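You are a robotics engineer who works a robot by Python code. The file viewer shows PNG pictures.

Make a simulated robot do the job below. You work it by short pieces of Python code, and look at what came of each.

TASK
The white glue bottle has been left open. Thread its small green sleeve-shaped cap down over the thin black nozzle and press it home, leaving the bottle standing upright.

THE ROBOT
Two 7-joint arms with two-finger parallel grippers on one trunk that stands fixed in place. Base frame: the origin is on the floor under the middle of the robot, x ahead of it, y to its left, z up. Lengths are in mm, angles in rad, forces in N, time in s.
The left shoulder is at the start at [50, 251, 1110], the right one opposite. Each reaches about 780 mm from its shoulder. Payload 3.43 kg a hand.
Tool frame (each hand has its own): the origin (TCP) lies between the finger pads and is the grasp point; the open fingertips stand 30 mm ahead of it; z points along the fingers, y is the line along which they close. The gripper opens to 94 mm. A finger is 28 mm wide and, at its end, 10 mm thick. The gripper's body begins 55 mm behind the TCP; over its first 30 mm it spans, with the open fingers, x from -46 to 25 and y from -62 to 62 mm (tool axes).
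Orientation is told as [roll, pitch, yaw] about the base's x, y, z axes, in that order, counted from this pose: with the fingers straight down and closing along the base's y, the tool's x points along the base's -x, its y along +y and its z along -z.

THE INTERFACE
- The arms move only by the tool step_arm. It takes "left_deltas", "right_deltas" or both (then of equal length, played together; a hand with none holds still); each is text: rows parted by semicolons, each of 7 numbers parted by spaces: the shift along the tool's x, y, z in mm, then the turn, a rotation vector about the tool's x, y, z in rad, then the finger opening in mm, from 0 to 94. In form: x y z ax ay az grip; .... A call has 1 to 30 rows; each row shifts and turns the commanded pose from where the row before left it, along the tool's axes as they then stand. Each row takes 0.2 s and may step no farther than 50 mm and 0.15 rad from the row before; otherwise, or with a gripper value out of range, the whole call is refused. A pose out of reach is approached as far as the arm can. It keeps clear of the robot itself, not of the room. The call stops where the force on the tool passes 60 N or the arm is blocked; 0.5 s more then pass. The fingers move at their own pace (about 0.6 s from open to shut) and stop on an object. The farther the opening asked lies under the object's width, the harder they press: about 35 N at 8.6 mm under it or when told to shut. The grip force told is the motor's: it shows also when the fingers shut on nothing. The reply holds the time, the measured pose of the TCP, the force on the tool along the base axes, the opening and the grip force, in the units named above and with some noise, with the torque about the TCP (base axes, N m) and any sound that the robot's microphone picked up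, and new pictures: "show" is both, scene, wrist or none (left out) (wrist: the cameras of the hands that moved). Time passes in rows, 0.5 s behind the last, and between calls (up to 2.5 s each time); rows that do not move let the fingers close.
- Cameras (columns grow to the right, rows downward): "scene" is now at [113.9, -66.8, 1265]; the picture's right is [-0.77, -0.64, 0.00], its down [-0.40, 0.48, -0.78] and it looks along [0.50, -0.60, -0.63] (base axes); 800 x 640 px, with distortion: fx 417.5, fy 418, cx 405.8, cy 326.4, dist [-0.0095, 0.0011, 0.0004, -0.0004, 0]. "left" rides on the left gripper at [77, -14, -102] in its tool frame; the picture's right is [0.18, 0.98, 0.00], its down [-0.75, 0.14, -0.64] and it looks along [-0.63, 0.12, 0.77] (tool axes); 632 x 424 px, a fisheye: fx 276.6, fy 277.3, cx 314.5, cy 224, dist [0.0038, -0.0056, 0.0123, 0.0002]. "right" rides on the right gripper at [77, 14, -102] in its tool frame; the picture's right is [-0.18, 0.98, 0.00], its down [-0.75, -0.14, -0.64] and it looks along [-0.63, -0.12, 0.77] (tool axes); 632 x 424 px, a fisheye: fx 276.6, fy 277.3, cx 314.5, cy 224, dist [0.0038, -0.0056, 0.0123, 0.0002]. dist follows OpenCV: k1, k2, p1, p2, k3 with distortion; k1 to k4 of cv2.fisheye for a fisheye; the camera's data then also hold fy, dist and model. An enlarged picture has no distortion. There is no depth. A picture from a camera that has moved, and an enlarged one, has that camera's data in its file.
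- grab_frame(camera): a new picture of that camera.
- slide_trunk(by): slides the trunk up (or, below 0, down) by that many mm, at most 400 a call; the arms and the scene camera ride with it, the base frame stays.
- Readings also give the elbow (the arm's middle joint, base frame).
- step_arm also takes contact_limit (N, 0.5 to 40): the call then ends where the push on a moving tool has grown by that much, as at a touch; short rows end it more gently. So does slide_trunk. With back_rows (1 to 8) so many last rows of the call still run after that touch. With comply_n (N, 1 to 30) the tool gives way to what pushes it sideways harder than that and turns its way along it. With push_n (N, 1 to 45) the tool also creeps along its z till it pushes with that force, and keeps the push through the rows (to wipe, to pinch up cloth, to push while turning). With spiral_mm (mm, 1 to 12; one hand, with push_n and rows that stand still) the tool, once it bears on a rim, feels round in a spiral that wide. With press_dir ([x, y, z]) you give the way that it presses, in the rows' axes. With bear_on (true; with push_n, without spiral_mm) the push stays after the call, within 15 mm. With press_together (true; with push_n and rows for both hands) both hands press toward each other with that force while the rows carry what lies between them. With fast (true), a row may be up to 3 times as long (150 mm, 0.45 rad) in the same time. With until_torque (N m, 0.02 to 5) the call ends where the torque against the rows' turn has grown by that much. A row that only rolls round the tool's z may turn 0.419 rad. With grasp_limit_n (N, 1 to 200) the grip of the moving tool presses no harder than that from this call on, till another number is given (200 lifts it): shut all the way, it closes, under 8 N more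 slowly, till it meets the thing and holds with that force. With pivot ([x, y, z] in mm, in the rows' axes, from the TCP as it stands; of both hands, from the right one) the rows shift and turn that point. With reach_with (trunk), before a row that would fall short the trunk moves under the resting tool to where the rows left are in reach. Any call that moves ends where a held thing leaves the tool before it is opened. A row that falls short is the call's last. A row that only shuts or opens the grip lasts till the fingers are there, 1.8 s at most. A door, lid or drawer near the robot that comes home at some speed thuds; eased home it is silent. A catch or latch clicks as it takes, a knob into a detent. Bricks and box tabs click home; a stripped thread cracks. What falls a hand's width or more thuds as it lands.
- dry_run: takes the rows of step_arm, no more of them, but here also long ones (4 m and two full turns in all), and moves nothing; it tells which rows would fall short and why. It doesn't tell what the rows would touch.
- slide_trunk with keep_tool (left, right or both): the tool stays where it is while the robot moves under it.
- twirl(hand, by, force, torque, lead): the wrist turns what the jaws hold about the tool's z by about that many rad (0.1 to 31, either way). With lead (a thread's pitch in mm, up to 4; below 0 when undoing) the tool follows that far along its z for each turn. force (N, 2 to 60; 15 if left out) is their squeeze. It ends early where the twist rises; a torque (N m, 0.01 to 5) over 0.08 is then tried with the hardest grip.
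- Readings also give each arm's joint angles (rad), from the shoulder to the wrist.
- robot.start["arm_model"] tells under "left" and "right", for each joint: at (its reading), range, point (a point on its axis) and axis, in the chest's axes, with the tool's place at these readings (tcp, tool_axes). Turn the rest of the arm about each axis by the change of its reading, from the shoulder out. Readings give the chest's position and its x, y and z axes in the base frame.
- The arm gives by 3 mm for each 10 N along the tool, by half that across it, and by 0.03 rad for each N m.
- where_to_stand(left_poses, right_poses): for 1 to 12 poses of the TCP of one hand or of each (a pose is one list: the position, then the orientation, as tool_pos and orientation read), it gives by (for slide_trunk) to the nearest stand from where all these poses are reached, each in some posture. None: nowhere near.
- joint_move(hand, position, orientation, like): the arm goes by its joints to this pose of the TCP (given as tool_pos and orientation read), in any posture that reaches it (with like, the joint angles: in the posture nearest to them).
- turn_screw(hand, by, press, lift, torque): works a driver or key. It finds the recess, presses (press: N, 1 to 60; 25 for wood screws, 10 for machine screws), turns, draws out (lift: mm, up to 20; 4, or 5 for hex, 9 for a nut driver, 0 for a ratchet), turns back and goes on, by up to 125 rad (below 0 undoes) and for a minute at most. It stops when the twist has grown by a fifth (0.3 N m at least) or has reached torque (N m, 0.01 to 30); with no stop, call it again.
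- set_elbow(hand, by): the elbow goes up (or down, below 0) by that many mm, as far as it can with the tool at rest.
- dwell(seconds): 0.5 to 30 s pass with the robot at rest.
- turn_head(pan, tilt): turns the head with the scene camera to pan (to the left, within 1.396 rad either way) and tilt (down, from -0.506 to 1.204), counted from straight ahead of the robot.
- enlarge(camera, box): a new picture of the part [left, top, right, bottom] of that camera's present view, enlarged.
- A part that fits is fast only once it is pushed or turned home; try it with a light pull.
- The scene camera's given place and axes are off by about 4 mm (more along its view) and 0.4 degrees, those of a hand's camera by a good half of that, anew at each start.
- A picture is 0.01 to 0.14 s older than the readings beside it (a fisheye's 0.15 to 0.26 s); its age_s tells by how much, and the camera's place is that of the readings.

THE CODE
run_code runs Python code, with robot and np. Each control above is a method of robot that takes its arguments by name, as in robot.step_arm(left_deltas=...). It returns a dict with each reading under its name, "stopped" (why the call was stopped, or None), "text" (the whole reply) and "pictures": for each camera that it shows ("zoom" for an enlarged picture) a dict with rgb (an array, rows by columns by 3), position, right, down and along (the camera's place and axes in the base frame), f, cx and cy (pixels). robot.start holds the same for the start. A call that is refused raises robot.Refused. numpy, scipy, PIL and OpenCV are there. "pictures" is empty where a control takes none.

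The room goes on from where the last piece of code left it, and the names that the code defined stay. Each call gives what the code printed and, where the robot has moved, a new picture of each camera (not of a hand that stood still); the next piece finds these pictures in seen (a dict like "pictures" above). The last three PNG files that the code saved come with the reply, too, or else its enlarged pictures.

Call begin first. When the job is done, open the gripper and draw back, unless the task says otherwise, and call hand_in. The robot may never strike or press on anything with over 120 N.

Request:
begin()

```text
The code runs in /workdir/runs/start0.
time_s: 0.0
left_tool_pos: [434.3, -1.5, 1024.3]
left_orientation: [0.0, 0.0, -0.001]
left_wrist_force: [0.3, -0.3, -0.6]
left_ft_torque: [-0.01, -0.03, 0.03]
left_width: 94.0
left_gripper_force: 0.1
left_joint angles: [1.836, 0.129, -1.566, 1.412, -1.318, 1.649, -1.848]
left_elbow: [337.8, 271.0, 1185.0]
right_tool_pos: [256.5, -388.5, 1077.7]
right_orientation: [0.001, -0.002, -0.001]
right_wrist_force: [0.5, 0.0, 0.5]
right_ft_torque: [0.01, 0.01, 0.05]
right_width: 94.2
right_gripper_force: 0.1
right_joint angles: [0.585, 1.833, -0.068, 2.229, -1.059, 1.834, -2.501]
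right_elbow: [22.4, -540.6, 1183.3]
trunk travel left (down, up): [-325.0, 107.0]
chest position: [0.3, 0.8, 1108.7]
chest axes: [[1.0, 0.0, 0.0], [0.0, 1.0, 0.0], [0.0, 0.0, 1.0]]
head pan, tilt: [-0.878, 0.675]
at 0 s; pictures: scene, right, left
```

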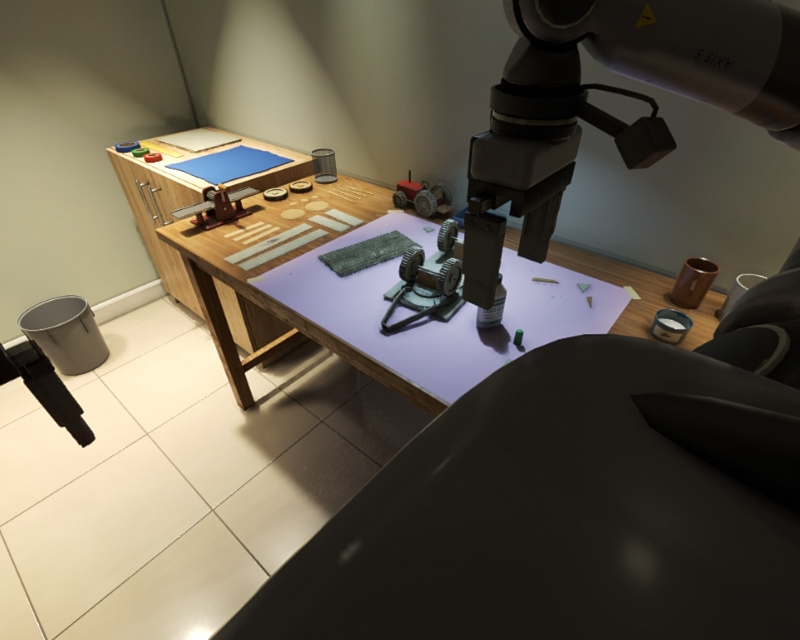

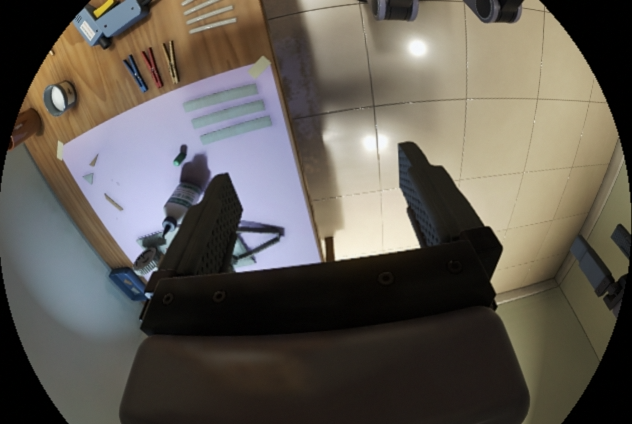

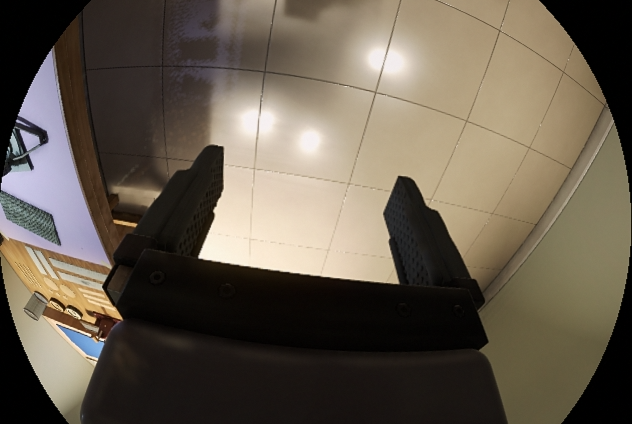

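```python
import json
s=robot.start
for k,v in s.items():
    if k not in('pictures','text'): print(k,v)
for k,p in s['pictures'].items():
    print(k,{a:(b if a!='rgb' else b.shape) for a,b in p.items()})
r=robot.enlarge(camera='scene',box=[420,240,580,368])
print({a:(b if a!='rgb' else b.shape) for a,b in r['pictures']['zoom'].items()})
r2=robot.enlarge(camera='right',box=[120,120,270,270])
print({a:(b if a!='rgb' else b.shape) for a,b in r2['pictures']['zoom'].items()})
```

```text
stopped None
time_s 0.0
left_tool_pos [434.3, -1.5, 1024.3]
left_orientation [0.0, 0.0, -0.001]
left_wrist_force [0.3, -0.3, -0.6]
left_ft_torque [-0.01, -0.03, 0.03]
left_width 94.0
left_gripper_force 0.1
left_joint angles [1.836, 0.129, -1.566, 1.412, -1.318, 1.649, -1.848]
left_elbow [337.8, 271.0, 1185.0]
right_tool_pos [256.5, -388.5, 1077.7]
right_orientation [0.001, -0.002, -0.001]
right_wrist_force [0.5, 0.0, 0.5]
right_ft_torque [0.01, 0.01, 0.05]
right_width 94.2
right_gripper_force 0.1
right_joint angles [0.585, 1.833, -0.068, 2.229, -1.059, 1.834, -2.501]
right_elbow [22.4, -540.6, 1183.3]
trunk travel left (down, up) [-325.0, 107.0]
chest position [0.3, 0.8, 1108.7]
chest axes [[1.0, 0.0, 0.0], [0.0, 1.0, 0.0], [0.0, 0.0, 1.0]]
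head pan, tilt [-0.878, 0.675]
arm_model {'left': {'at': [1.83539, 0.1295, -1.56643, 1.41162, -1.3172, 1.64986, -1.84813], 'range': [[-1.15192, 2.96706], [-0.40143, 2.56563], [-2.56563, 2.56563], [0.03491, 2.51327], [-2.86234, 2.86234], [-2.00713, 2.00713], [-3.00197, 3.00197]], 'point': [[50.0, 186.7, 0.0], [50.0, 251.1, 0.0], [135.5, 262.7, 23.2], [337.3, 269.8, 77.9], [381.0, 187.1, 90.2], [434.7, -0.6, 105.6], [434.6, -0.6, 50.6]], 'axis': [[0.0, -1.0, 0.0], [-0.2615, 0.0, 0.9652], [-0.9571, -0.1292, -0.2593], [0.2621, -0.0044, -0.965], [-0.2737, 0.9586, -0.0787], [0.9616, 0.2746, -0.0001], [0.0002, -0.0002, 1.0]], 'slides': [False, False, False, False, False, False, False], 'tcp': [434.6, -0.6, -84.4], 'tool_axes': [[-1.0, -0.0009, 0.0002], [-0.0009, 1.0, 0.0002], [-0.0002, 0.0002, -1.0]]}, 'right': {'at': [0.58538, 1.83172, -0.06807, 2.22809, -1.05854, 1.83486, -2.50141], 'range': [[-1.15192, 2.96706], [-0.40143, 2.56563], [-2.56563, 2.56563], [0.03491, 2.51327], [-2.86234, 2.86234], [-2.00713, 2.00713], [-3.00197, 3.00197]], 'point': [[50.0, -186.7, 0.0], [50.0, -251.1, 0.0], [37.3, -337.4, 19.2], [24.9, -539.0, 73.9], [104.6, -501.4, 107.5], [256.2, -388.5, 158.7], [256.3, -388.5, 103.7]], 'axis': [[0.0, -1.0, 0.0], [-0.8335, 0.0, -0.5525], [-0.1425, -0.9662, 0.215], [-0.4758, 0.2574, 0.841], [0.7742, 0.5764, 0.2616], [-0.5971, 0.8022, -0.0005], [0.0008, -0.0001, -1.0]], 'slides': [False, False, False, False, False, False, False], 'tcp': [256.4, -388.5, -31.3], 'tool_axes': [[-1.0, 0.0003, -0.0008], [0.0003, 1.0, -0.0001], [0.0008, -0.0001, -1.0]]}}
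scene {'position': array([ 113.9,  -66.8, 1265. ]), 'right': array([-0.7692, -0.639 ,  0.    ]), 'down': array([-0.3998,  0.4813, -0.7801]), 'along': array([ 0.4985, -0.6   , -0.6257]), 'f': 417.5, 'cx': 405.8, 'cy': 326.4, 'fy': 418.0, 'dist': array([-0.0095,  0.0011,  0.0004, -0.0004,  0.    ]), 'model': 'radial', 'age_s': 0.03, 'rgb': (640, 800, 3)}
right {'position': array([ 179.3, -374.5, 1179. ]), 'right': array([1.849e-01, 9.828e-01, 7.000e-04]), 'down': array([ 0.7527, -0.142 ,  0.643 ]), 'along': array([ 0.632 , -0.1183, -0.7659]), 'f': 276.6, 'cx': 314.5, 'cy': 224.0, 'fy': 277.3, 'dist': array([ 0.0038, -0.0056,  0.0123,  0.0002]), 'model': 'fisheye', 'age_s': 0.162, 'rgb': (424, 632, 3)}
left {'position': array([ 358.6,  -13.7, 1126.1]), 'right': array([-0.1852,  0.9827,  0.0014]), 'down': array([0.7539, 0.1411, 0.6417]), 'along': array([ 0.6304,  0.1199, -0.767 ]), 'f': 276.6, 'cx': 314.5, 'cy': 224.0, 'fy': 277.3, 'dist': array([ 0.0038, -0.0056,  0.0123,  0.0002]), 'model': 'fisheye', 'age_s': 0.205, 'rgb': (424, 632, 3)}
{'position': array([ 113.9,  -66.8, 1265. ]), 'right': array([-0.7692, -0.639 ,  0.    ]), 'down': array([-0.3998,  0.4813, -0.7801]), 'along': array([ 0.4985, -0.6   , -0.6257]), 'f': 2080.6, 'cx': -70.7, 'cy': 431.9, 'age_s': 0.03, 'rgb': (640, 800, 3)}
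{'position': array([ 179.3, -374.5, 1179. ]), 'right': array([1.849e-01, 9.828e-01, 7.000e-04]), 'down': array([ 0.7527, -0.142 ,  0.643 ]), 'along': array([ 0.632 , -0.1183, -0.7659]), 'f': 858.9, 'cx': 771.6, 'cy': 435.0, 'age_s': 0.162, 'rgb': (632, 632, 3)}
at 0 s; pictures: 002_zoom.png, 003_zoom.png
```

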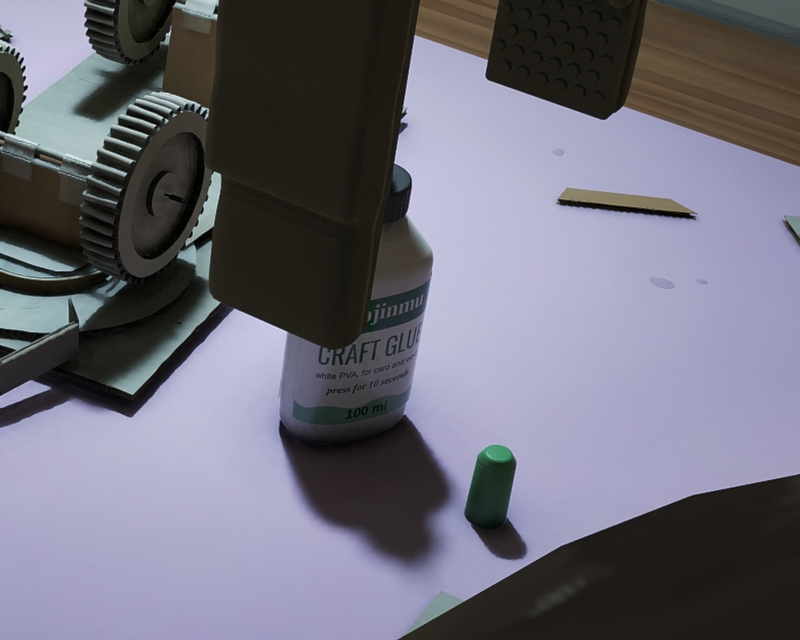

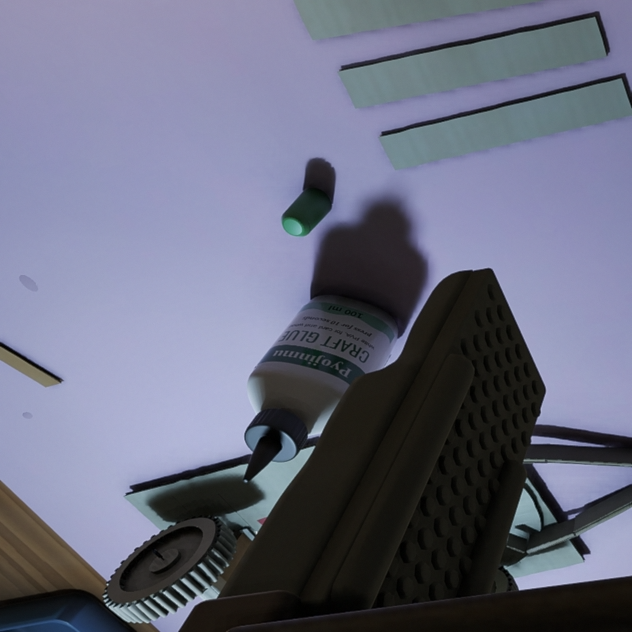

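```python
import cv2
from scipy.spatial.transform import Rotation as Rot
from PIL import Image
np.set_printoptions(precision=3,suppress=True)
def ray(p,u,v):
    x=(u-p['cx'])/p['f']; y=(v-p['cy'])/p.get('fy',p['f'])
    m=p.get('model')
    if m=='fisheye':
        K=np.array([[p['f'],0,p['cx']],[0,p['fy'],p['cy']],[0,0,1.]])
        x,y=cv2.fisheye.undistortPoints(np.array([[[u,v]]],float),K,np.array(p['dist'],float))[0,0]
    elif m=='radial':
        K=np.array([[p['f'],0,p['cx']],[0,p['fy'],p['cy']],[0,0,1.]])
        x,y=cv2.undistortPoints(np.array([[[u,v]]],float),K,np.array(p['dist'],float))[0,0]
    d=x*np.array(p['right'])+y*np.array(p['down'])+np.array(p['along'])
    return np.array(p['position'],float),d/np.linalg.norm(d)
def proj(p,X):
    d=np.array(X,float)-p['position']
    c=np.array([d@p['right'],d@p['down'],d@p['along']])
    m=p.get('model')
    if m=='fisheye':
        r=np.hypot(c[0],c[1]); th=np.arctan2(r,c[2]); k=p['dist']
        td=th*(1+k[0]*th**2+k[1]*th**4+k[2]*th**6+k[3]*th**8)
        return np.array([p['f']*td*c[0]/r+p['cx'],p['fy']*td*c[1]/r+p['cy']])
    x,y=c[0]/c[2],c[1]/c[2]
    if m=='radial':
        k=p['dist']; r2=x*x+y*y; s=1+k[0]*r2+k[1]*r2*r2
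        x,y=x*s+2*k[2]*x*y+k[3]*(r2+2*x*x), y*s+k[2]*(r2+2*y*y)+2*k[3]*x*y
    return np.array([p['f']*x+p['cx'],p.get('fy',p['f'])*y+p['cy']])
def tri(rays):
    A=np.zeros((3,3));b=np.zeros(3)
    for o,d in rays:
        M=np.eye(3)-np.outer(d,d);A+=M;b+=M@o
    X=np.linalg.solve(A,b)
    return X,[round(float(np.linalg.norm(np.cross(X-o,d))),2) for o,d in rays]
def onz(r,z):
    o,d=r; return o+d*(z-o[2])/d[2]
zs=r['pictures']['zoom']; zr=r2['pictures']['zoom']
print('cap top',tri([ray(zs,497,454),ray(zr,292,226)]))
print('cap base',tri([ray(zs,486,515),ray(zr,320,199)]))
print('100ml',tri([ray(zs,366,411),ray(zr,345,311)]))
print('stick',tri([ray(zs,558,203),ray(zr,62,381)]))
print('spot',tri([ray(zs,662,283),ray(zr,29,283)]))
print('spot2',tri([ray(zs,558,152),ray(zr,27,414)]))
```

```text
cap top (array([ 324.57 , -638.862,  793.398]), [0.81, 0.81])
cap base (array([ 321.824, -632.761,  770.43 ]), [0.4, 0.4])
100ml (array([ 380.948, -647.173,  779.451]), [0.87, 0.87])
stick (array([ 396.81 , -838.608,  772.514]), [0.06, 0.06])
spot (array([ 335.832, -810.539,  771.891]), [0.2, 0.2])
spot2 (array([ 414.964, -875.854,  773.613]), [0.65, 0.65])
at 0 s; pictures: none, as the robot has not moved
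```

```python
R0=np.diag([-1.,1,-1])
def Rm(o): return Rot.from_euler('xyz',o).as_matrix()@R0
def ori(R): return Rot.from_matrix(R@R0.T).as_euler('xyz')
S={'pos':np.array(s['right_tool_pos']),'R':Rm(s['right_orientation']),'grip':94.,'last':s}
def upd(r):
    S['last']=r
    S['mpos']=np.array(r['right_tool_pos']); S['mR']=Rm(r['right_orientation'])
    return r
upd(s)
def brief(r):
    print({k:r.get(k) for k in ['stopped','time_s','right_tool_pos','right_orientation','right_wrist_force','right_ft_torque','right_width','right_gripper_force','right_elbow']})
def rows_to(p0,Ra,p1,Rb,grip,step=30.,astep=0.1,n=None):
    rv=Rot.from_matrix(Ra.T@Rb).as_rotvec()
    d=np.array(p1,float)-p0
    if n is None: n=max(1,int(np.ceil(np.linalg.norm(d)/step)),int(np.ceil(np.linalg.norm(rv)/astep)))
    out=[];R=Ra.copy()
    for i in range(n):
        t=R.T@(d/n)
        out.append(' '.join('%.4f'%v for v in t)+' '+' '.join('%.5f'%v for v in rv/n)+' %.1f'%grip)
        R=R@Rot.from_rotvec(rv/n).as_matrix()
    return out
def goto(p=None,o=None,grip=None,step=30.,astep=0.1,still=0,show=None,dry=False,**kw):
    p=S['pos'] if p is None else np.array(p,float)
    Rb=S['R'] if o is None else (Rm(o) if np.ndim(o)==1 else o)
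    g=S['grip'] if grip is None else grip
    rows=rows_to(S['pos'],S['R'],p,Rb,g,step,astep)+['0 0 0 0 0 0 %.1f'%g]*still
    if dry:
        r=robot.dry_run(right_deltas='; '.join(rows)); print(r['text']); return r
    if show: kw['show']=show
    r=robot.step_arm(right_deltas='; '.join(rows),**kw); upd(r)
    S['grip']=g
    if r['stopped']: S['pos']=S['mpos'].copy(); S['R']=S['mR'].copy()
    else: S['pos']=p.copy(); S['R']=Rb.copy()
    brief(r); return r
for zz in (880,890,900,910): print(onz(ray(zr,246,480),zz))
goto([300,-600,1000],[0,0,-0.35],dry=True)
r=goto([300,-600,1000],[0,0,-0.35])
print(r['text'])
```

```text
[ 407.144 -671.263  880.   ]
[ 399.524 -661.338  890.   ]
[ 391.904 -651.413  900.   ]
[ 384.284 -641.488  910.   ]
every row is in reach
{'stopped': None, 'time_s': 2.1, 'right_tool_pos': [298.6, -600.8, 1002.7], 'right_orientation': [-0.001, 0.006, -0.349], 'right_wrist_force': [-0.6, -0.1, 0.0], 'right_ft_torque': [-0.05, -0.02, 0.05], 'right_width': 94.2, 'right_gripper_force': 0.0, 'right_elbow': [17.7, -540.8, 1176.8]}
time_s: 2.1
left_tool_pos: [434.2, -1.3, 1024.4]
left_orientation: [0.0, 0.0, 0.001]
left_wrist_force: [-0.5, 0.6, 0.2]
left_ft_torque: [0.05, 0.01, 0.03]
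left_width: 94.0
left_gripper_force: 0.1
left_joint angles: [1.834, 0.131, -1.567, 1.412, -1.318, 1.649, -1.848]
left_elbow: [340.5, 271.2, 1188.4]
right_tool_pos: [298.6, -600.8, 1002.7]
right_orientation: [-0.001, 0.006, -0.349]
right_wrist_force: [-0.6, -0.1, 0.0]
right_ft_torque: [-0.05, -0.02, 0.05]
right_width: 94.2
right_gripper_force: 0.0
right_joint angles: [0.689, 1.845, -0.653, 1.599, -1.36, 1.625, -2.93]
right_elbow: [17.7, -540.8, 1176.8]
right joints allow a turn about the tool's z of: [6.283, 0.0]
trunk travel left (down, up): [-325.0, 107.0]
chest position: [0.7, -0.9, 1109.7]
chest axes: [[1.0, 0.0, 0.0001], [0.0, 1.0, -0.0002], [-0.0001, 0.0002, 1.0]]
head pan, tilt: [-0.878, 0.675]
at 2 s; pictures: scene, right
```

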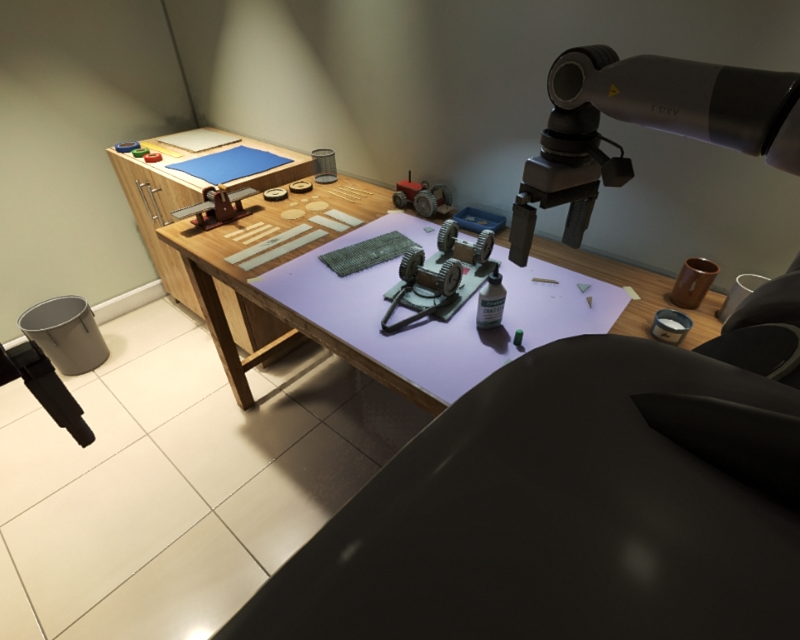

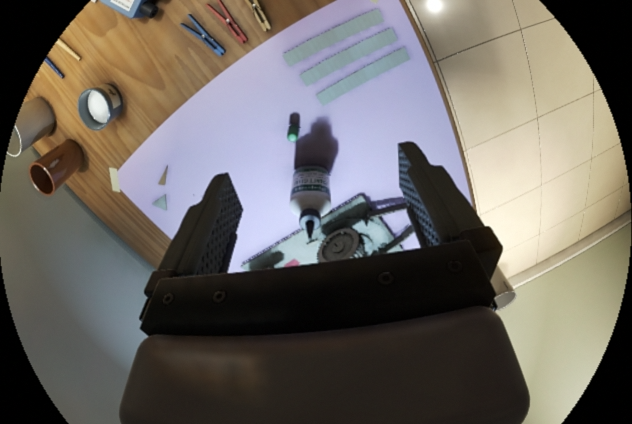

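```python
def zoom(cam,box):
    r=robot.enlarge(camera=cam,box=[int(round(b)) for b in box]); return r['pictures']['zoom']
A_s=zoom('scene',[440,250,565,350])
A_r=zoom('right',[265,170,355,260])
A_r2=zoom('right',[260,95,330,165])
```

```text
at 2 s; pictures: 007_zoom.png, 008_zoom.png, 009_zoom.png
```

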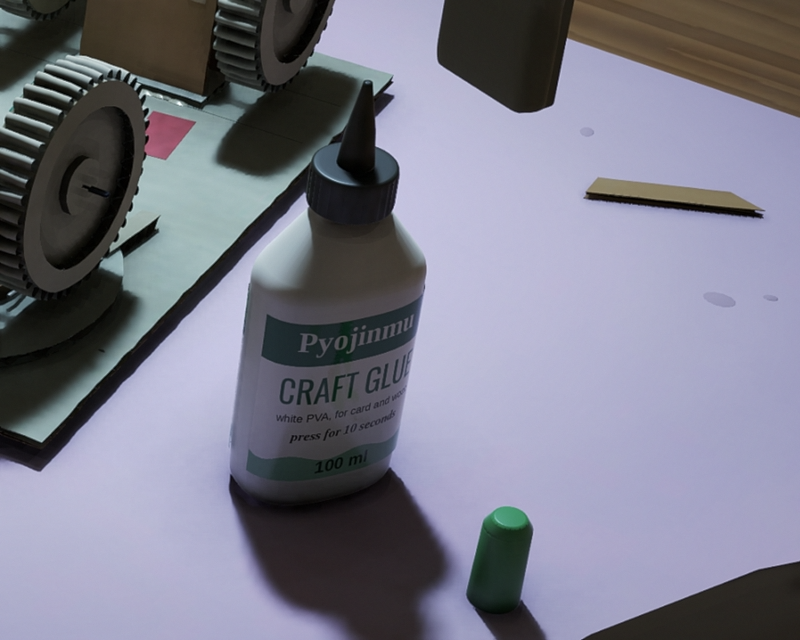

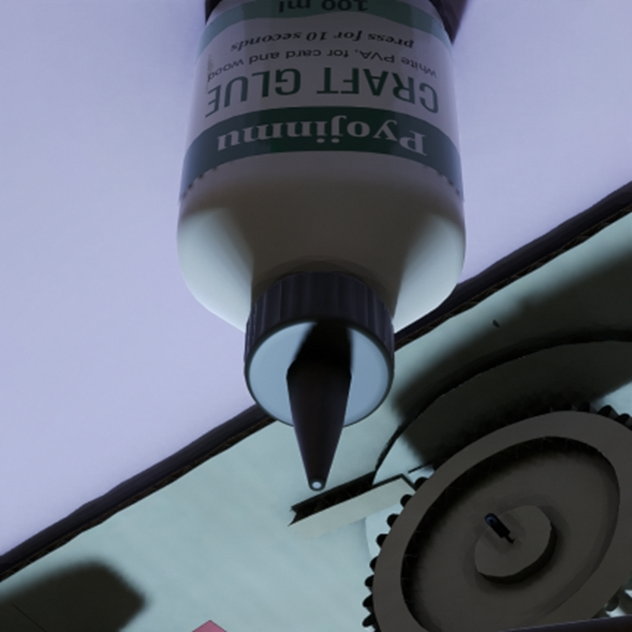

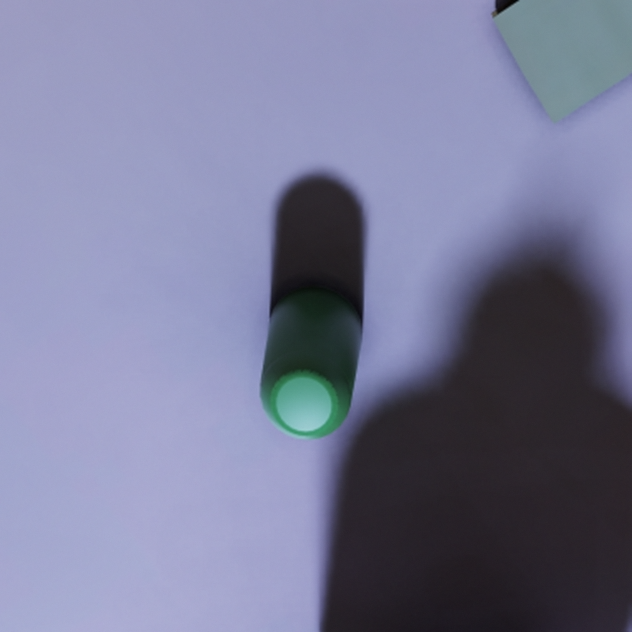

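```python
print('tip s+r',tri([ray(A_s,367,83),ray(A_r,317,485)]))
print('tip r+r',tri([ray(zr,246,480),ray(A_r,317,485)]))
print('tip all',tri([ray(A_s,367,83),ray(A_r,317,485),ray(zr,246,480)]))
print('collar top',tri([ray(A_s,356,165),ray(A_r,319,372),ray(zr,270,444)]))
print('cap top',tri([ray(A_s,510,517),ray(A_r2,304,403),ray(zr,292,226)]))
print('cap top rr',tri([ray(A_r2,304,403),ray(zr,292,226)]))
print('cap base',tri([ray(A_s,493,596),ray(A_r2,317,328),ray(zr,320,199)]))
def wid(p,a,b,X):
    return np.linalg.norm(np.array(a)-b)*((np.array(X)-p['position'])@p['along'])/p['f']
print('cap dia',wid(A_r2,(261,390),(352,398),[324,-638,790]),wid(A_s,(474,556),(527,566),[324,-638,785]))
print('collar dia',wid(A_r,(245,372),(394,372),[392,-652,875]))
print('nozzle base dia',wid(A_r,(287,375),(352,375),[392,-652,875]))
print('tip dia',wid(A_r,(308,485),(326,485),[392,-652,900]))
print('bottle w',wid(A_r,(178,240),(466,240),[392,-652,840]))
```

```text
tip s+r (array([ 400.376, -664.928,  892.833]), [0.58, 0.58])
tip r+r (array([ 406.618, -669.603,  882.346]), [1.0, 1.0])
tip all (array([ 400.448, -664.102,  891.428]), [1.99, 1.2, 2.99])
collar top (array([ 399.77 , -663.781,  865.836]), [1.63, 1.05, 2.4])
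cap top (array([ 328.527, -648.23 ,  784.686]), [1.63, 1.47, 2.97])
cap top rr (array([ 332.247, -653.061,  772.615]), [0.71, 0.71])
cap base (array([ 328.192, -647.113,  755.215]), [2.21, 2.03, 4.07])
cap dia 13.409053129235636 15.158507281932245
collar dia 23.008410936431993
nozzle base dia 10.037226247436774
tip dia 2.5977082496450916
bottle w 48.54565493453915
at 2 s; pictures: none, as the robot has not moved
```

```python
def pp(p): print({a:b for a,b in p.items() if a!='rgb'})
pp(A_r);pp(A_r2);pp(A_s);pp(seen['right'])
for i in range(3):
    r=robot.dwell(seconds=0.5); upd(r); brief(r); print(r['right_joint angles'],r['chest position'])
r=robot.grab_frame(camera='right'); pp(r['pictures']['right']); print(r.keys())
V1=r['pictures']['right']
B_r=zoom('right',[265,170,355,260]); pp(B_r)
B_r2=zoom('right',[260,95,330,165]); pp(B_r2)
```

```text
{'position': array([ 233.2, -559.6, 1104.2]), 'right': array([ 0.511,  0.86 , -0.003]), 'down': array([ 0.662, -0.391,  0.64 ]), 'along': array([ 0.549, -0.329, -0.768]), 'f': 1901.9, 'cx': 347.9, 'cy': 379.6, 'age_s': 0.172}
{'position': array([ 233.2, -559.6, 1104.2]), 'right': array([ 0.511,  0.86 , -0.003]), 'down': array([ 0.662, -0.391,  0.64 ]), 'along': array([ 0.549, -0.329, -0.768]), 'f': 2160.2, 'cx': 483.1, 'cy': 1099.1, 'age_s': 0.172}
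{'position': array([ 113.8,  -66.6, 1265.7]), 'right': array([-0.769, -0.639,  0.   ]), 'down': array([-0.4  ,  0.481, -0.78 ]), 'along': array([ 0.499, -0.6  , -0.625]), 'f': 2663.0, 'cx': -218.2, 'cy': 488.5, 'age_s': 0.04}
{'position': array([ 233.2, -559.6, 1104.2]), 'right': array([ 0.511,  0.86 , -0.003]), 'down': array([ 0.662, -0.391,  0.64 ]), 'along': array([ 0.549, -0.329, -0.768]), 'f': 276.6, 'cx': 314.5, 'cy': 224.0, 'fy': 277.3, 'dist': array([ 0.004, -0.006,  0.012,  0.   ]), 'model': 'fisheye', 'age_s': 0.172}
{'stopped': None, 'time_s': 2.6, 'right_tool_pos': [298.7, -600.6, 1002.8], 'right_orientation': [-0.005, 0.004, -0.35], 'right_wrist_force': [-0.3, -0.2, -0.2], 'right_ft_torque': [0.03, 0.01, 0.01], 'right_width': 94.2, 'right_gripper_force': 0.0, 'right_elbow': [17.7, -540.8, 1176.8]}
[0.689, 1.848, -0.653, 1.604, -1.36, 1.623, -2.927] [0.8, -1.1, 1109.7]
{'stopped': None, 'time_s': 3.1, 'right_tool_pos': [298.7, -600.5, 1002.9], 'right_orientation': [-0.005, 0.004, -0.35], 'right_wrist_force': [0.7, -0.2, 0.7], 'right_ft_torque': [-0.03, -0.04, 0.0], 'right_width': 94.2, 'right_gripper_force': 0.0, 'right_elbow': [17.7, -540.8, 1176.8]}
[0.689, 1.848, -0.653, 1.604, -1.36, 1.623, -2.927] [0.8, -1.1, 1109.7]
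{'stopped': None, 'time_s': 3.6, 'right_tool_pos': [298.6, -600.5, 1002.9], 'right_orientation': [-0.005, 0.004, -0.35], 'right_wrist_force': [0.0, -0.1, -0.2], 'right_ft_torque': [-0.02, -0.03, 0.03], 'right_width': 94.2, 'right_gripper_force': 0.1, 'right_elbow': [17.7, -540.8, 1176.8]}
[0.689, 1.848, -0.653, 1.604, -1.36, 1.623, -2.927] [0.8, -1.1, 1109.7]
{'position': array([ 233.1, -560. , 1102.7]), 'right': array([ 0.51 ,  0.86 , -0.003]), 'down': array([ 0.661, -0.389,  0.641]), 'along': array([ 0.551, -0.329, -0.767]), 'f': 276.6, 'cx': 314.5, 'cy': 224.0, 'fy': 277.3, 'dist': array([ 0.004, -0.006,  0.012,  0.   ]), 'model': 'fisheye', 'age_s': 0.176}
dict_keys(['stopped', 'text', 'taken', 'pictures'])
{'position': array([ 233.1, -560. , 1102.7]), 'right': array([ 0.51 ,  0.86 , -0.003]), 'down': array([ 0.661, -0.389,  0.641]), 'along': array([ 0.551, -0.329, -0.767]), 'f': 1901.9, 'cx': 347.9, 'cy': 379.6, 'age_s': 0.176}
{'position': array([ 233.1, -560. , 1102.7]), 'right': array([ 0.51 ,  0.86 , -0.003]), 'down': array([ 0.661, -0.389,  0.641]), 'along': array([ 0.551, -0.329, -0.767]), 'f': 2160.2, 'cx': 483.1, 'cy': 1099.1, 'age_s': 0.176}
at 4 s; pictures: scene, 014_zoom.png, 015_zoom.png
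```

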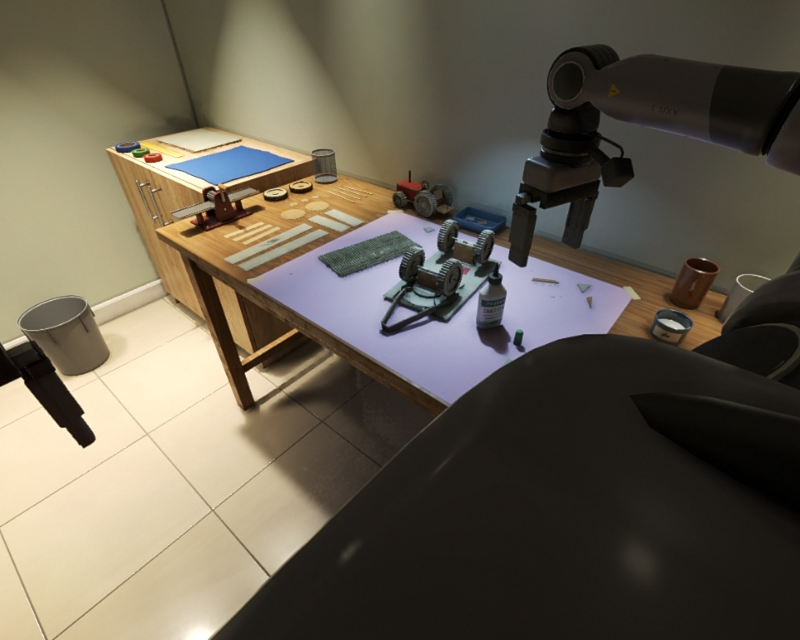

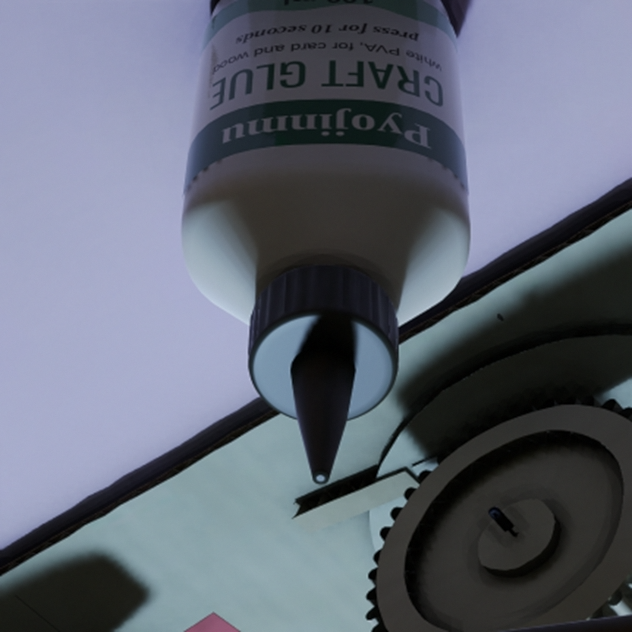

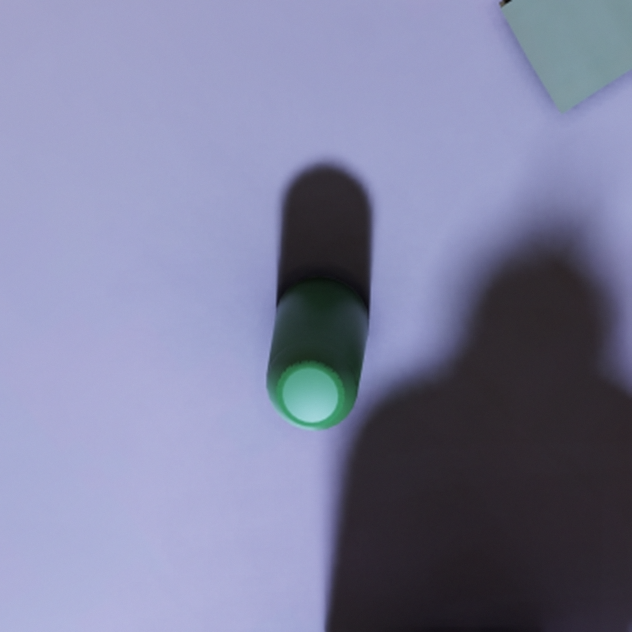

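```python
def zat(cam,X,half,base=None):
    p=base if base is not None else robot.grab_frame(camera=cam)['pictures'][cam]
    u,v=proj(p,X); H,W=p['rgb'].shape[:2]
    u=min(max(u,half),W-half); v=min(max(v,half),H-half)
    return zoom(cam,[u-half,v-half,u+half,v+half])
def settle(t=1.0):
    r=robot.dwell(seconds=t); upd(r); return r
def save(name,ims,cols=None):
    cols=cols or len(ims)
    h=max(i.shape[0] for i in ims); w=max(i.shape[1] for i in ims)
    rows=int(np.ceil(len(ims)/cols)); M=np.zeros((rows*h,cols*w,3),np.uint8)
    for k,i in enumerate(ims): M[(k//cols)*h:(k//cols)*h+i.shape[0],(k%cols)*w:(k%cols)*w+i.shape[1]]=i
    Image.fromarray(M).save(name)
TIP=np.array([400,-664,892.]); CAPT=np.array([327,-645,788.])
views=[dict(tp=S['mpos'].copy(),tR=S['mR'].copy(),full=V1,tip=B_r,cap=B_r2)]
for p,o in [([340,-580,960],[0,0,-0.3]),([385,-650,960],[0,0,0.3]),([330,-730,960],[0,0,0.7]),([270,-640,910],[0,0,0.0])]:
    goto(p,o); r=settle(1.0); brief(r)
    f=robot.grab_frame(camera='right')['pictures']['right']
    views.append(dict(tp=S['mpos'].copy(),tR=S['mR'].copy(),full=f,tip=zat('right',TIP,40,f),cap=zat('right',CAPT,40,f)))
save('m_full.png',[v['full']['rgb'] for v in views[1:]],2)
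save('m_tip.png',[v['tip']['rgb'] for v in views[1:]],2)
save('m_cap.png',[v['cap']['rgb'] for v in views[1:]],2)
```

```text
{'stopped': None, 'time_s': 4.5, 'right_tool_pos': [341.8, -578.7, 961.3], 'right_orientation': [0.002, -0.001, -0.302], 'right_wrist_force': [0.3, -0.8, 1.2], 'right_ft_torque': [0.0, 0.01, 0.02], 'right_width': 94.2, 'right_gripper_force': 0.0, 'right_elbow': [55.8, -548.5, 1131.4]}
{'stopped': None, 'time_s': 5.5, 'right_tool_pos': [341.6, -578.7, 961.2], 'right_orientation': [0.002, -0.001, -0.302], 'right_wrist_force': [-0.1, -0.5, 0.1], 'right_ft_torque': [0.0, -0.01, -0.03], 'right_width': 94.2, 'right_gripper_force': 0.0, 'right_elbow': [55.3, -548.3, 1132.6]}
{'stopped': None, 'time_s': 6.1, 'right_tool_pos': [348.7, -589.9, 959.3], 'right_orientation': [0.002, 0.0, -0.207], 'right_wrist_force': [0.2, 0.4, 0.6], 'right_ft_torque': [-0.01, -0.01, 0.02], 'right_width': 94.2, 'right_gripper_force': 0.1, 'right_elbow': [63.0, -549.0, 1123.6]}
{'stopped': None, 'time_s': 7.1, 'right_tool_pos': [348.9, -589.8, 959.0], 'right_orientation': [0.002, -0.002, -0.209], 'right_wrist_force': [-0.6, -0.1, -0.5], 'right_ft_torque': [0.02, -0.02, 0.0], 'right_width': 94.2, 'right_gripper_force': 0.1, 'right_elbow': [63.0, -549.0, 1123.6]}
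{'stopped': None, 'time_s': 7.7, 'right_tool_pos': [346.8, -590.5, 960.5], 'right_orientation': [-0.005, 0.005, -0.2], 'right_wrist_force': [0.0, 0.2, -0.1], 'right_ft_torque': [-0.01, -0.02, -0.03], 'right_width': 94.2, 'right_gripper_force': 0.0, 'right_elbow': [63.6, -546.9, 1119.5]}
{'stopped': None, 'time_s': 8.7, 'right_tool_pos': [346.9, -590.6, 960.3], 'right_orientation': [-0.005, 0.007, -0.2], 'right_wrist_force': [0.4, 0.5, 0.4], 'right_ft_torque': [-0.04, 0.01, 0.01], 'right_width': 94.2, 'right_gripper_force': 0.0, 'right_elbow': [63.6, -546.9, 1119.5]}
{'stopped': None, 'time_s': 10.7, 'right_tool_pos': [379.6, -486.8, 910.1], 'right_orientation': [-0.001, -0.002, -0.9], 'right_wrist_force': [0.0, -0.4, 0.0], 'right_ft_torque': [-0.04, 0.01, 0.01], 'right_width': 94.2, 'right_gripper_force': 0.1, 'right_elbow': [96.2, -543.2, 1069.1]}
{'stopped': None, 'time_s': 11.7, 'right_tool_pos': [379.9, -486.7, 909.9], 'right_orientation': [-0.003, -0.002, -0.9], 'right_wrist_force': [0.6, 0.2, 0.2], 'right_ft_torque': [0.0, -0.03, 0.0], 'right_width': 94.2, 'right_gripper_force': 0.0, 'right_elbow': [96.2, -543.2, 1069.1]}
at 12 s; pictures: scene, right, m_full.png, m_tip.png, m_cap.png
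```

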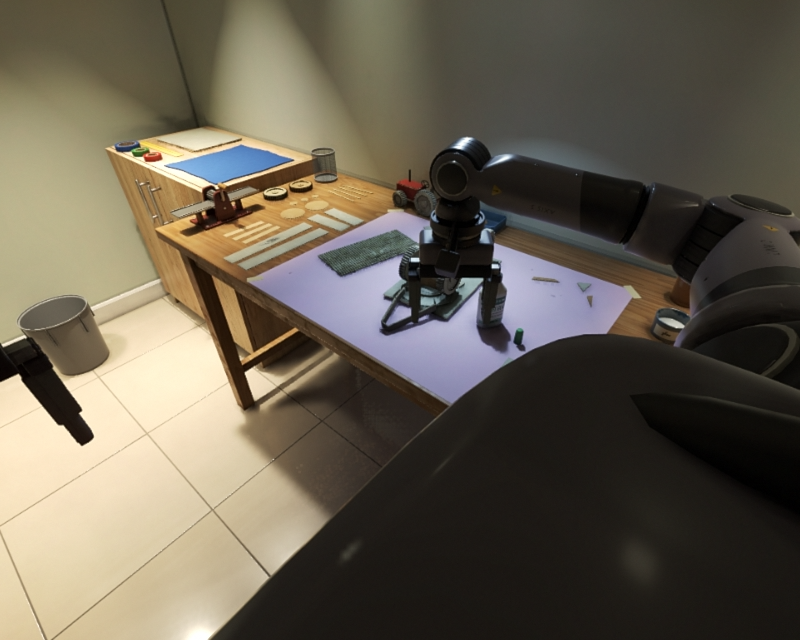

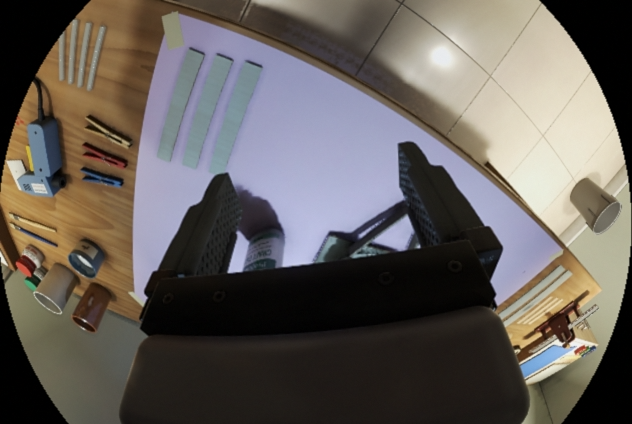

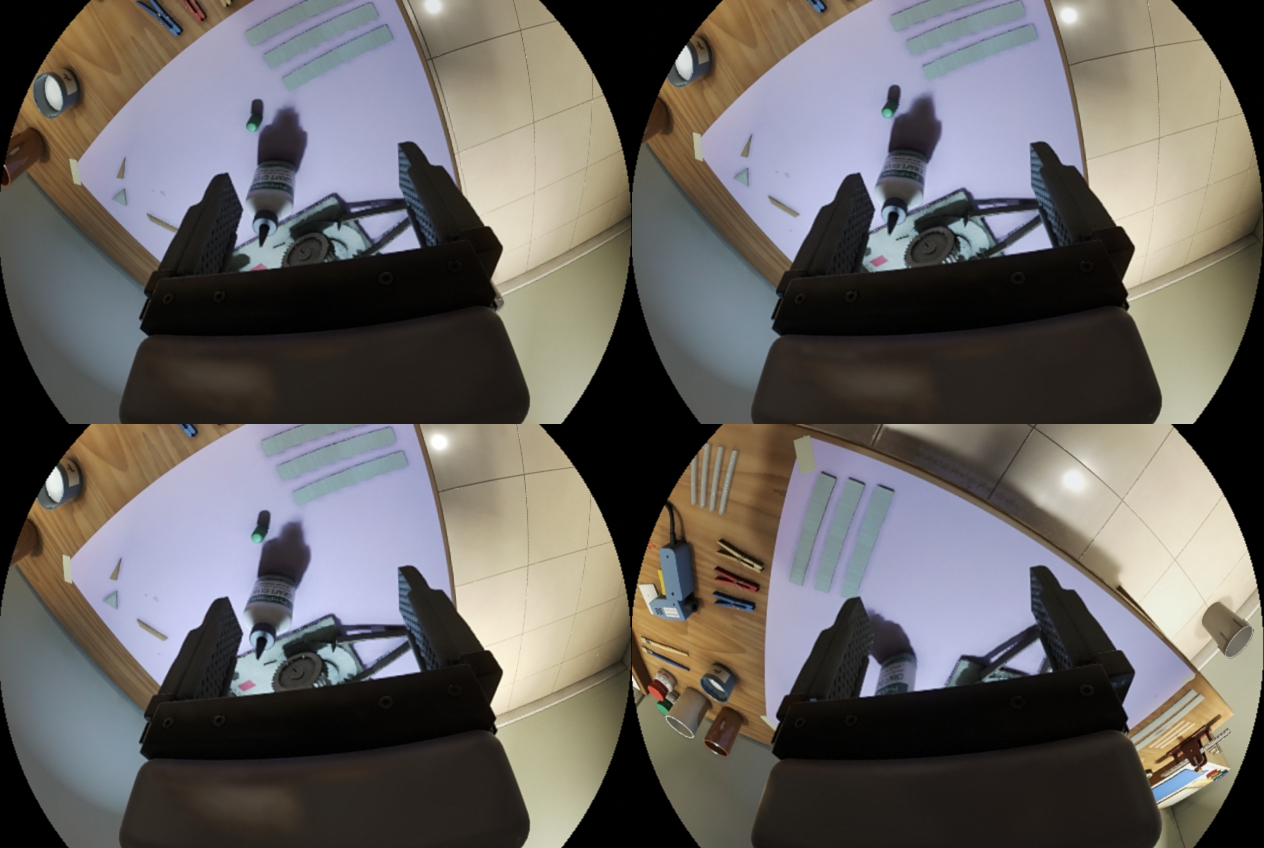

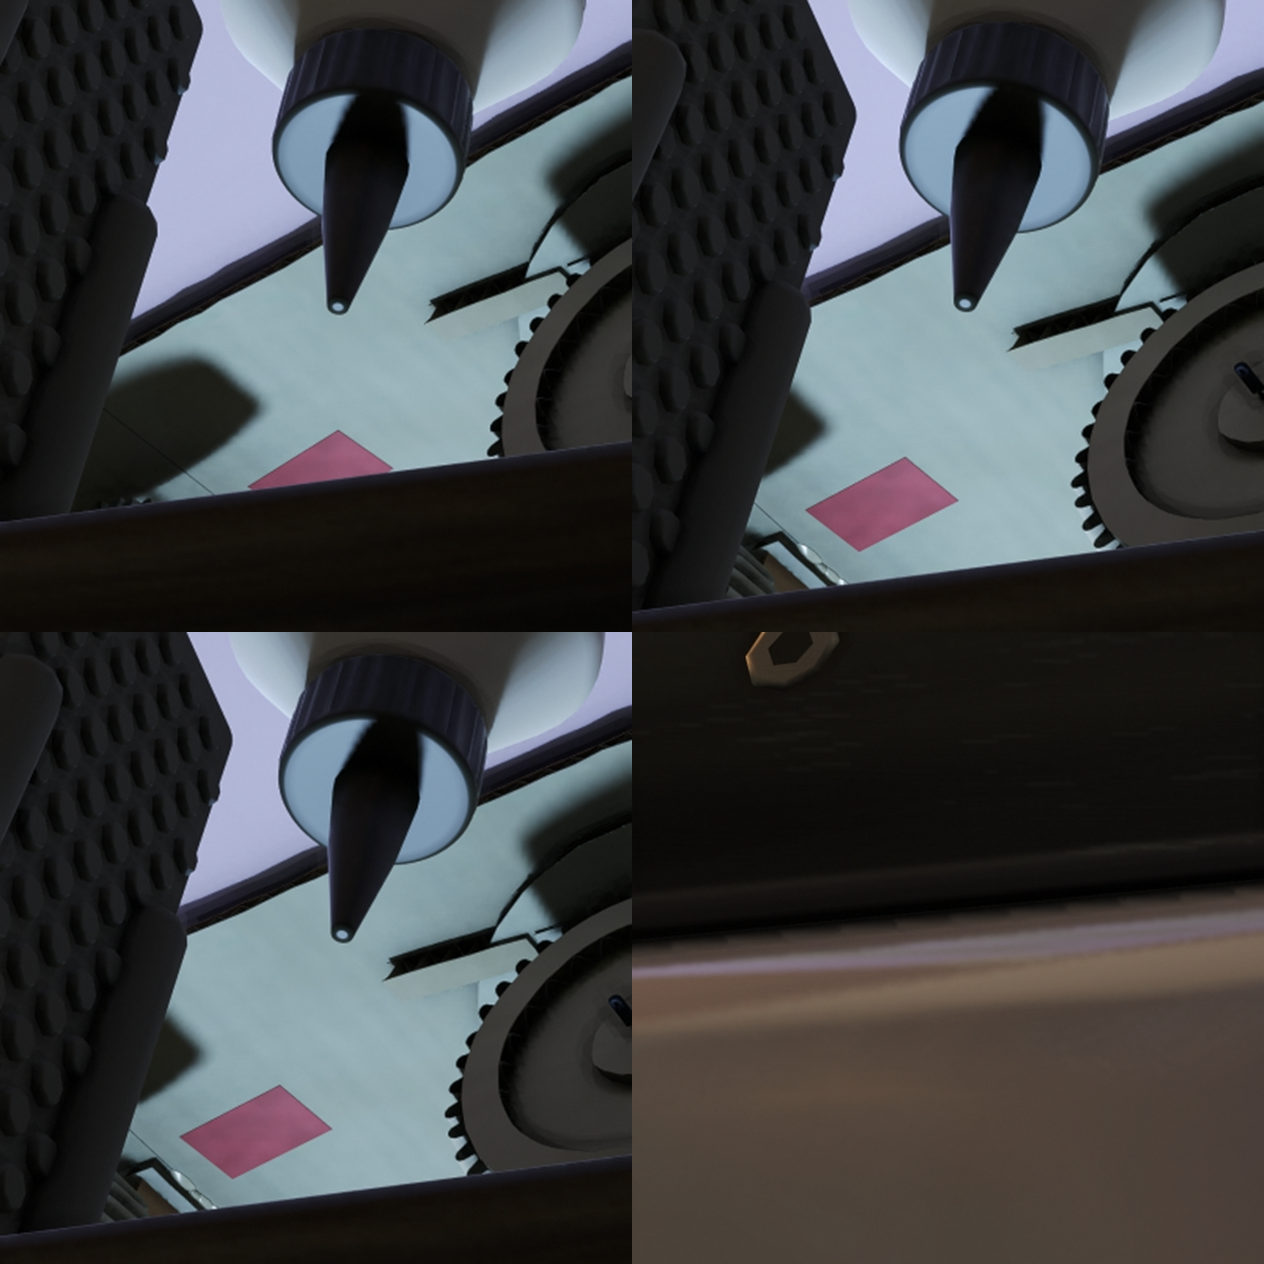

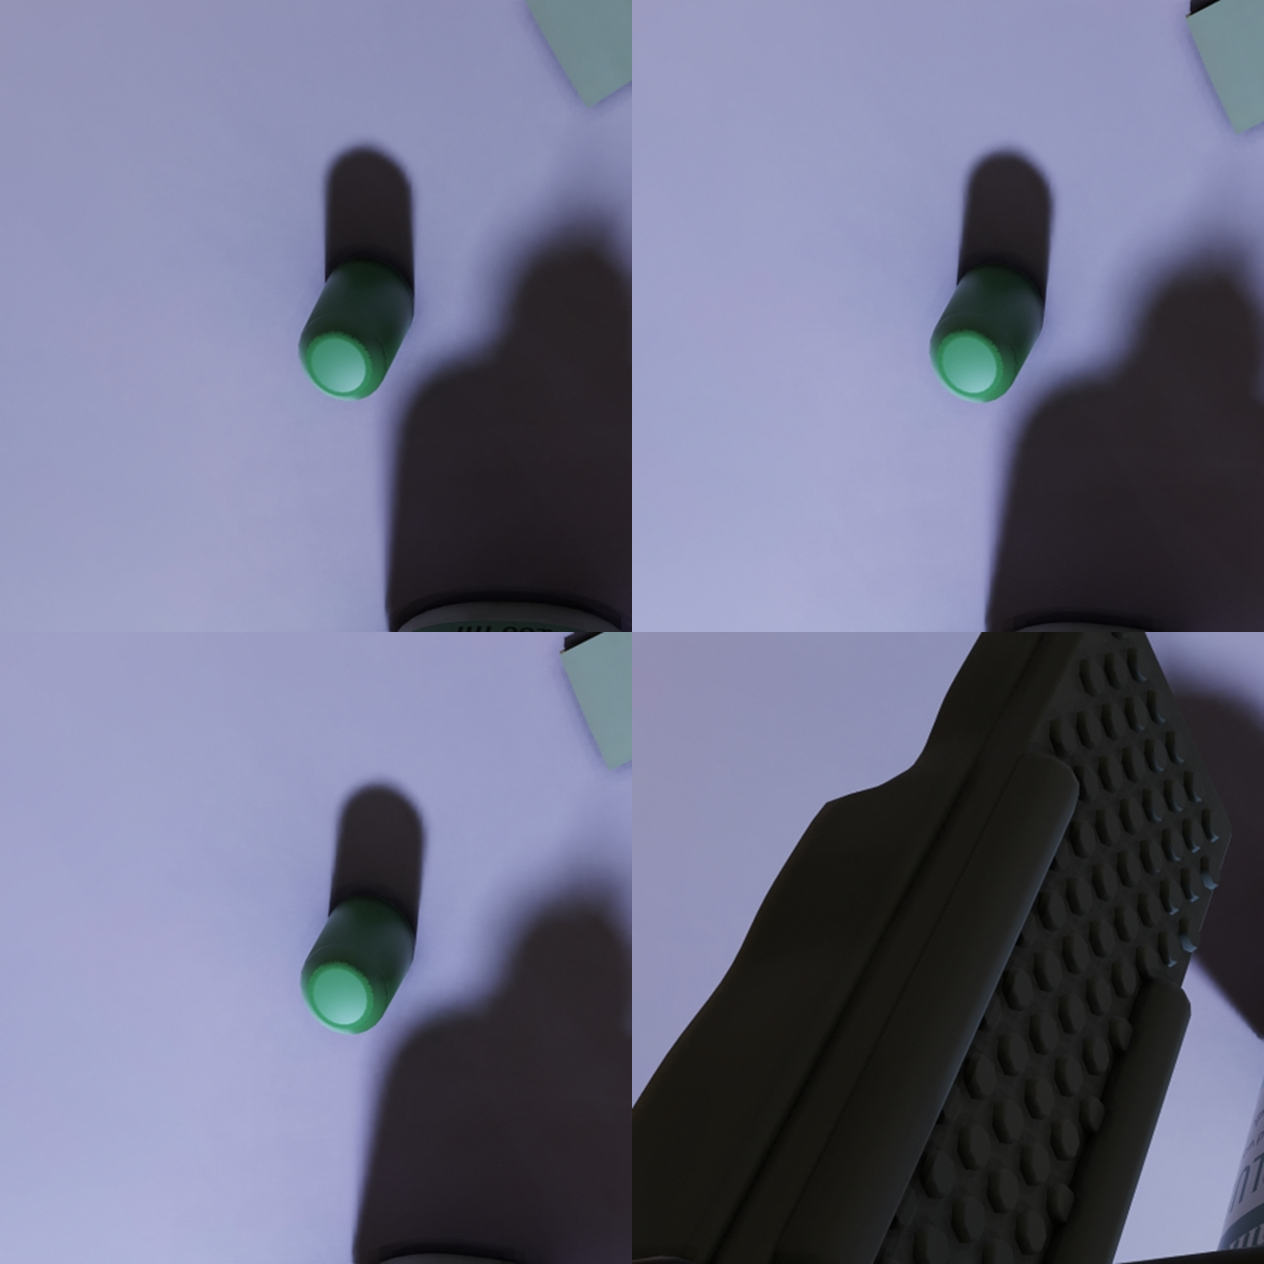

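```python
print(S['last']['right_joint angles'])
def sync():
    S['pos']=S['mpos'].copy(); S['R']=S['mR'].copy()
def goto(p=None,o=None,grip=None,step=30.,astep=0.1,still=0,show=None,dry=False,text=False,**kw):
    p=S['pos'] if p is None else np.array(p,float)
    Rb=S['R'] if o is None else (Rm(o) if np.ndim(o)==1 else o)
    g=S['grip'] if grip is None else grip
    rows=rows_to(S['pos'],S['R'],p,Rb,g,step,astep)+['0 0 0 0 0 0 %.1f'%g]*still
    d=robot.dry_run(right_deltas='; '.join(rows))
    if dry: print(d['text']); return d
    if 'every row is in reach' not in d['text']: raise RuntimeError(d['text'])
    if show: kw['show']=show
    r=robot.step_arm(right_deltas='; '.join(rows),**kw); upd(r)
    S['grip']=g; brief(r)
    if text: print(r['text'])
    ep=np.linalg.norm(S['mpos']-p); ea=np.linalg.norm(Rot.from_matrix(Rb.T@S['mR']).as_rotvec())
    if r['stopped']: sync()
    elif ep>8 or ea>0.04:
        sync(); raise RuntimeError('fell short %.1f %.3f\n'%(ep,ea)+r['text'])
    else: S['pos']=p.copy(); S['R']=Rb.copy()
    return r
sync()
goto([380,-500,970],[0,0,-0.9]); 
for p,o in [([400,-600,960],[0,0,-1.5]),([330,-640,960],[0,0,-0.5])]:
    goto(p,o,dry=True)
```

```text
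[0.639, 1.41, -0.557, 1.756, -1.684, 1.682, -1.972]
{'stopped': None, 'time_s': 12.6, 'right_tool_pos': [380.4, -501.1, 970.7], 'right_orientation': [-0.001, -0.002, -0.9], 'right_wrist_force': [0.0, 0.4, -0.2], 'right_ft_torque': [0.0, 0.04, 0.01], 'right_width': 94.2, 'right_gripper_force': 0.0, 'right_elbow': [109.1, -541.0, 1075.1]}
every row is in reach
every row is in reach
at 13 s; pictures: scene, right
```

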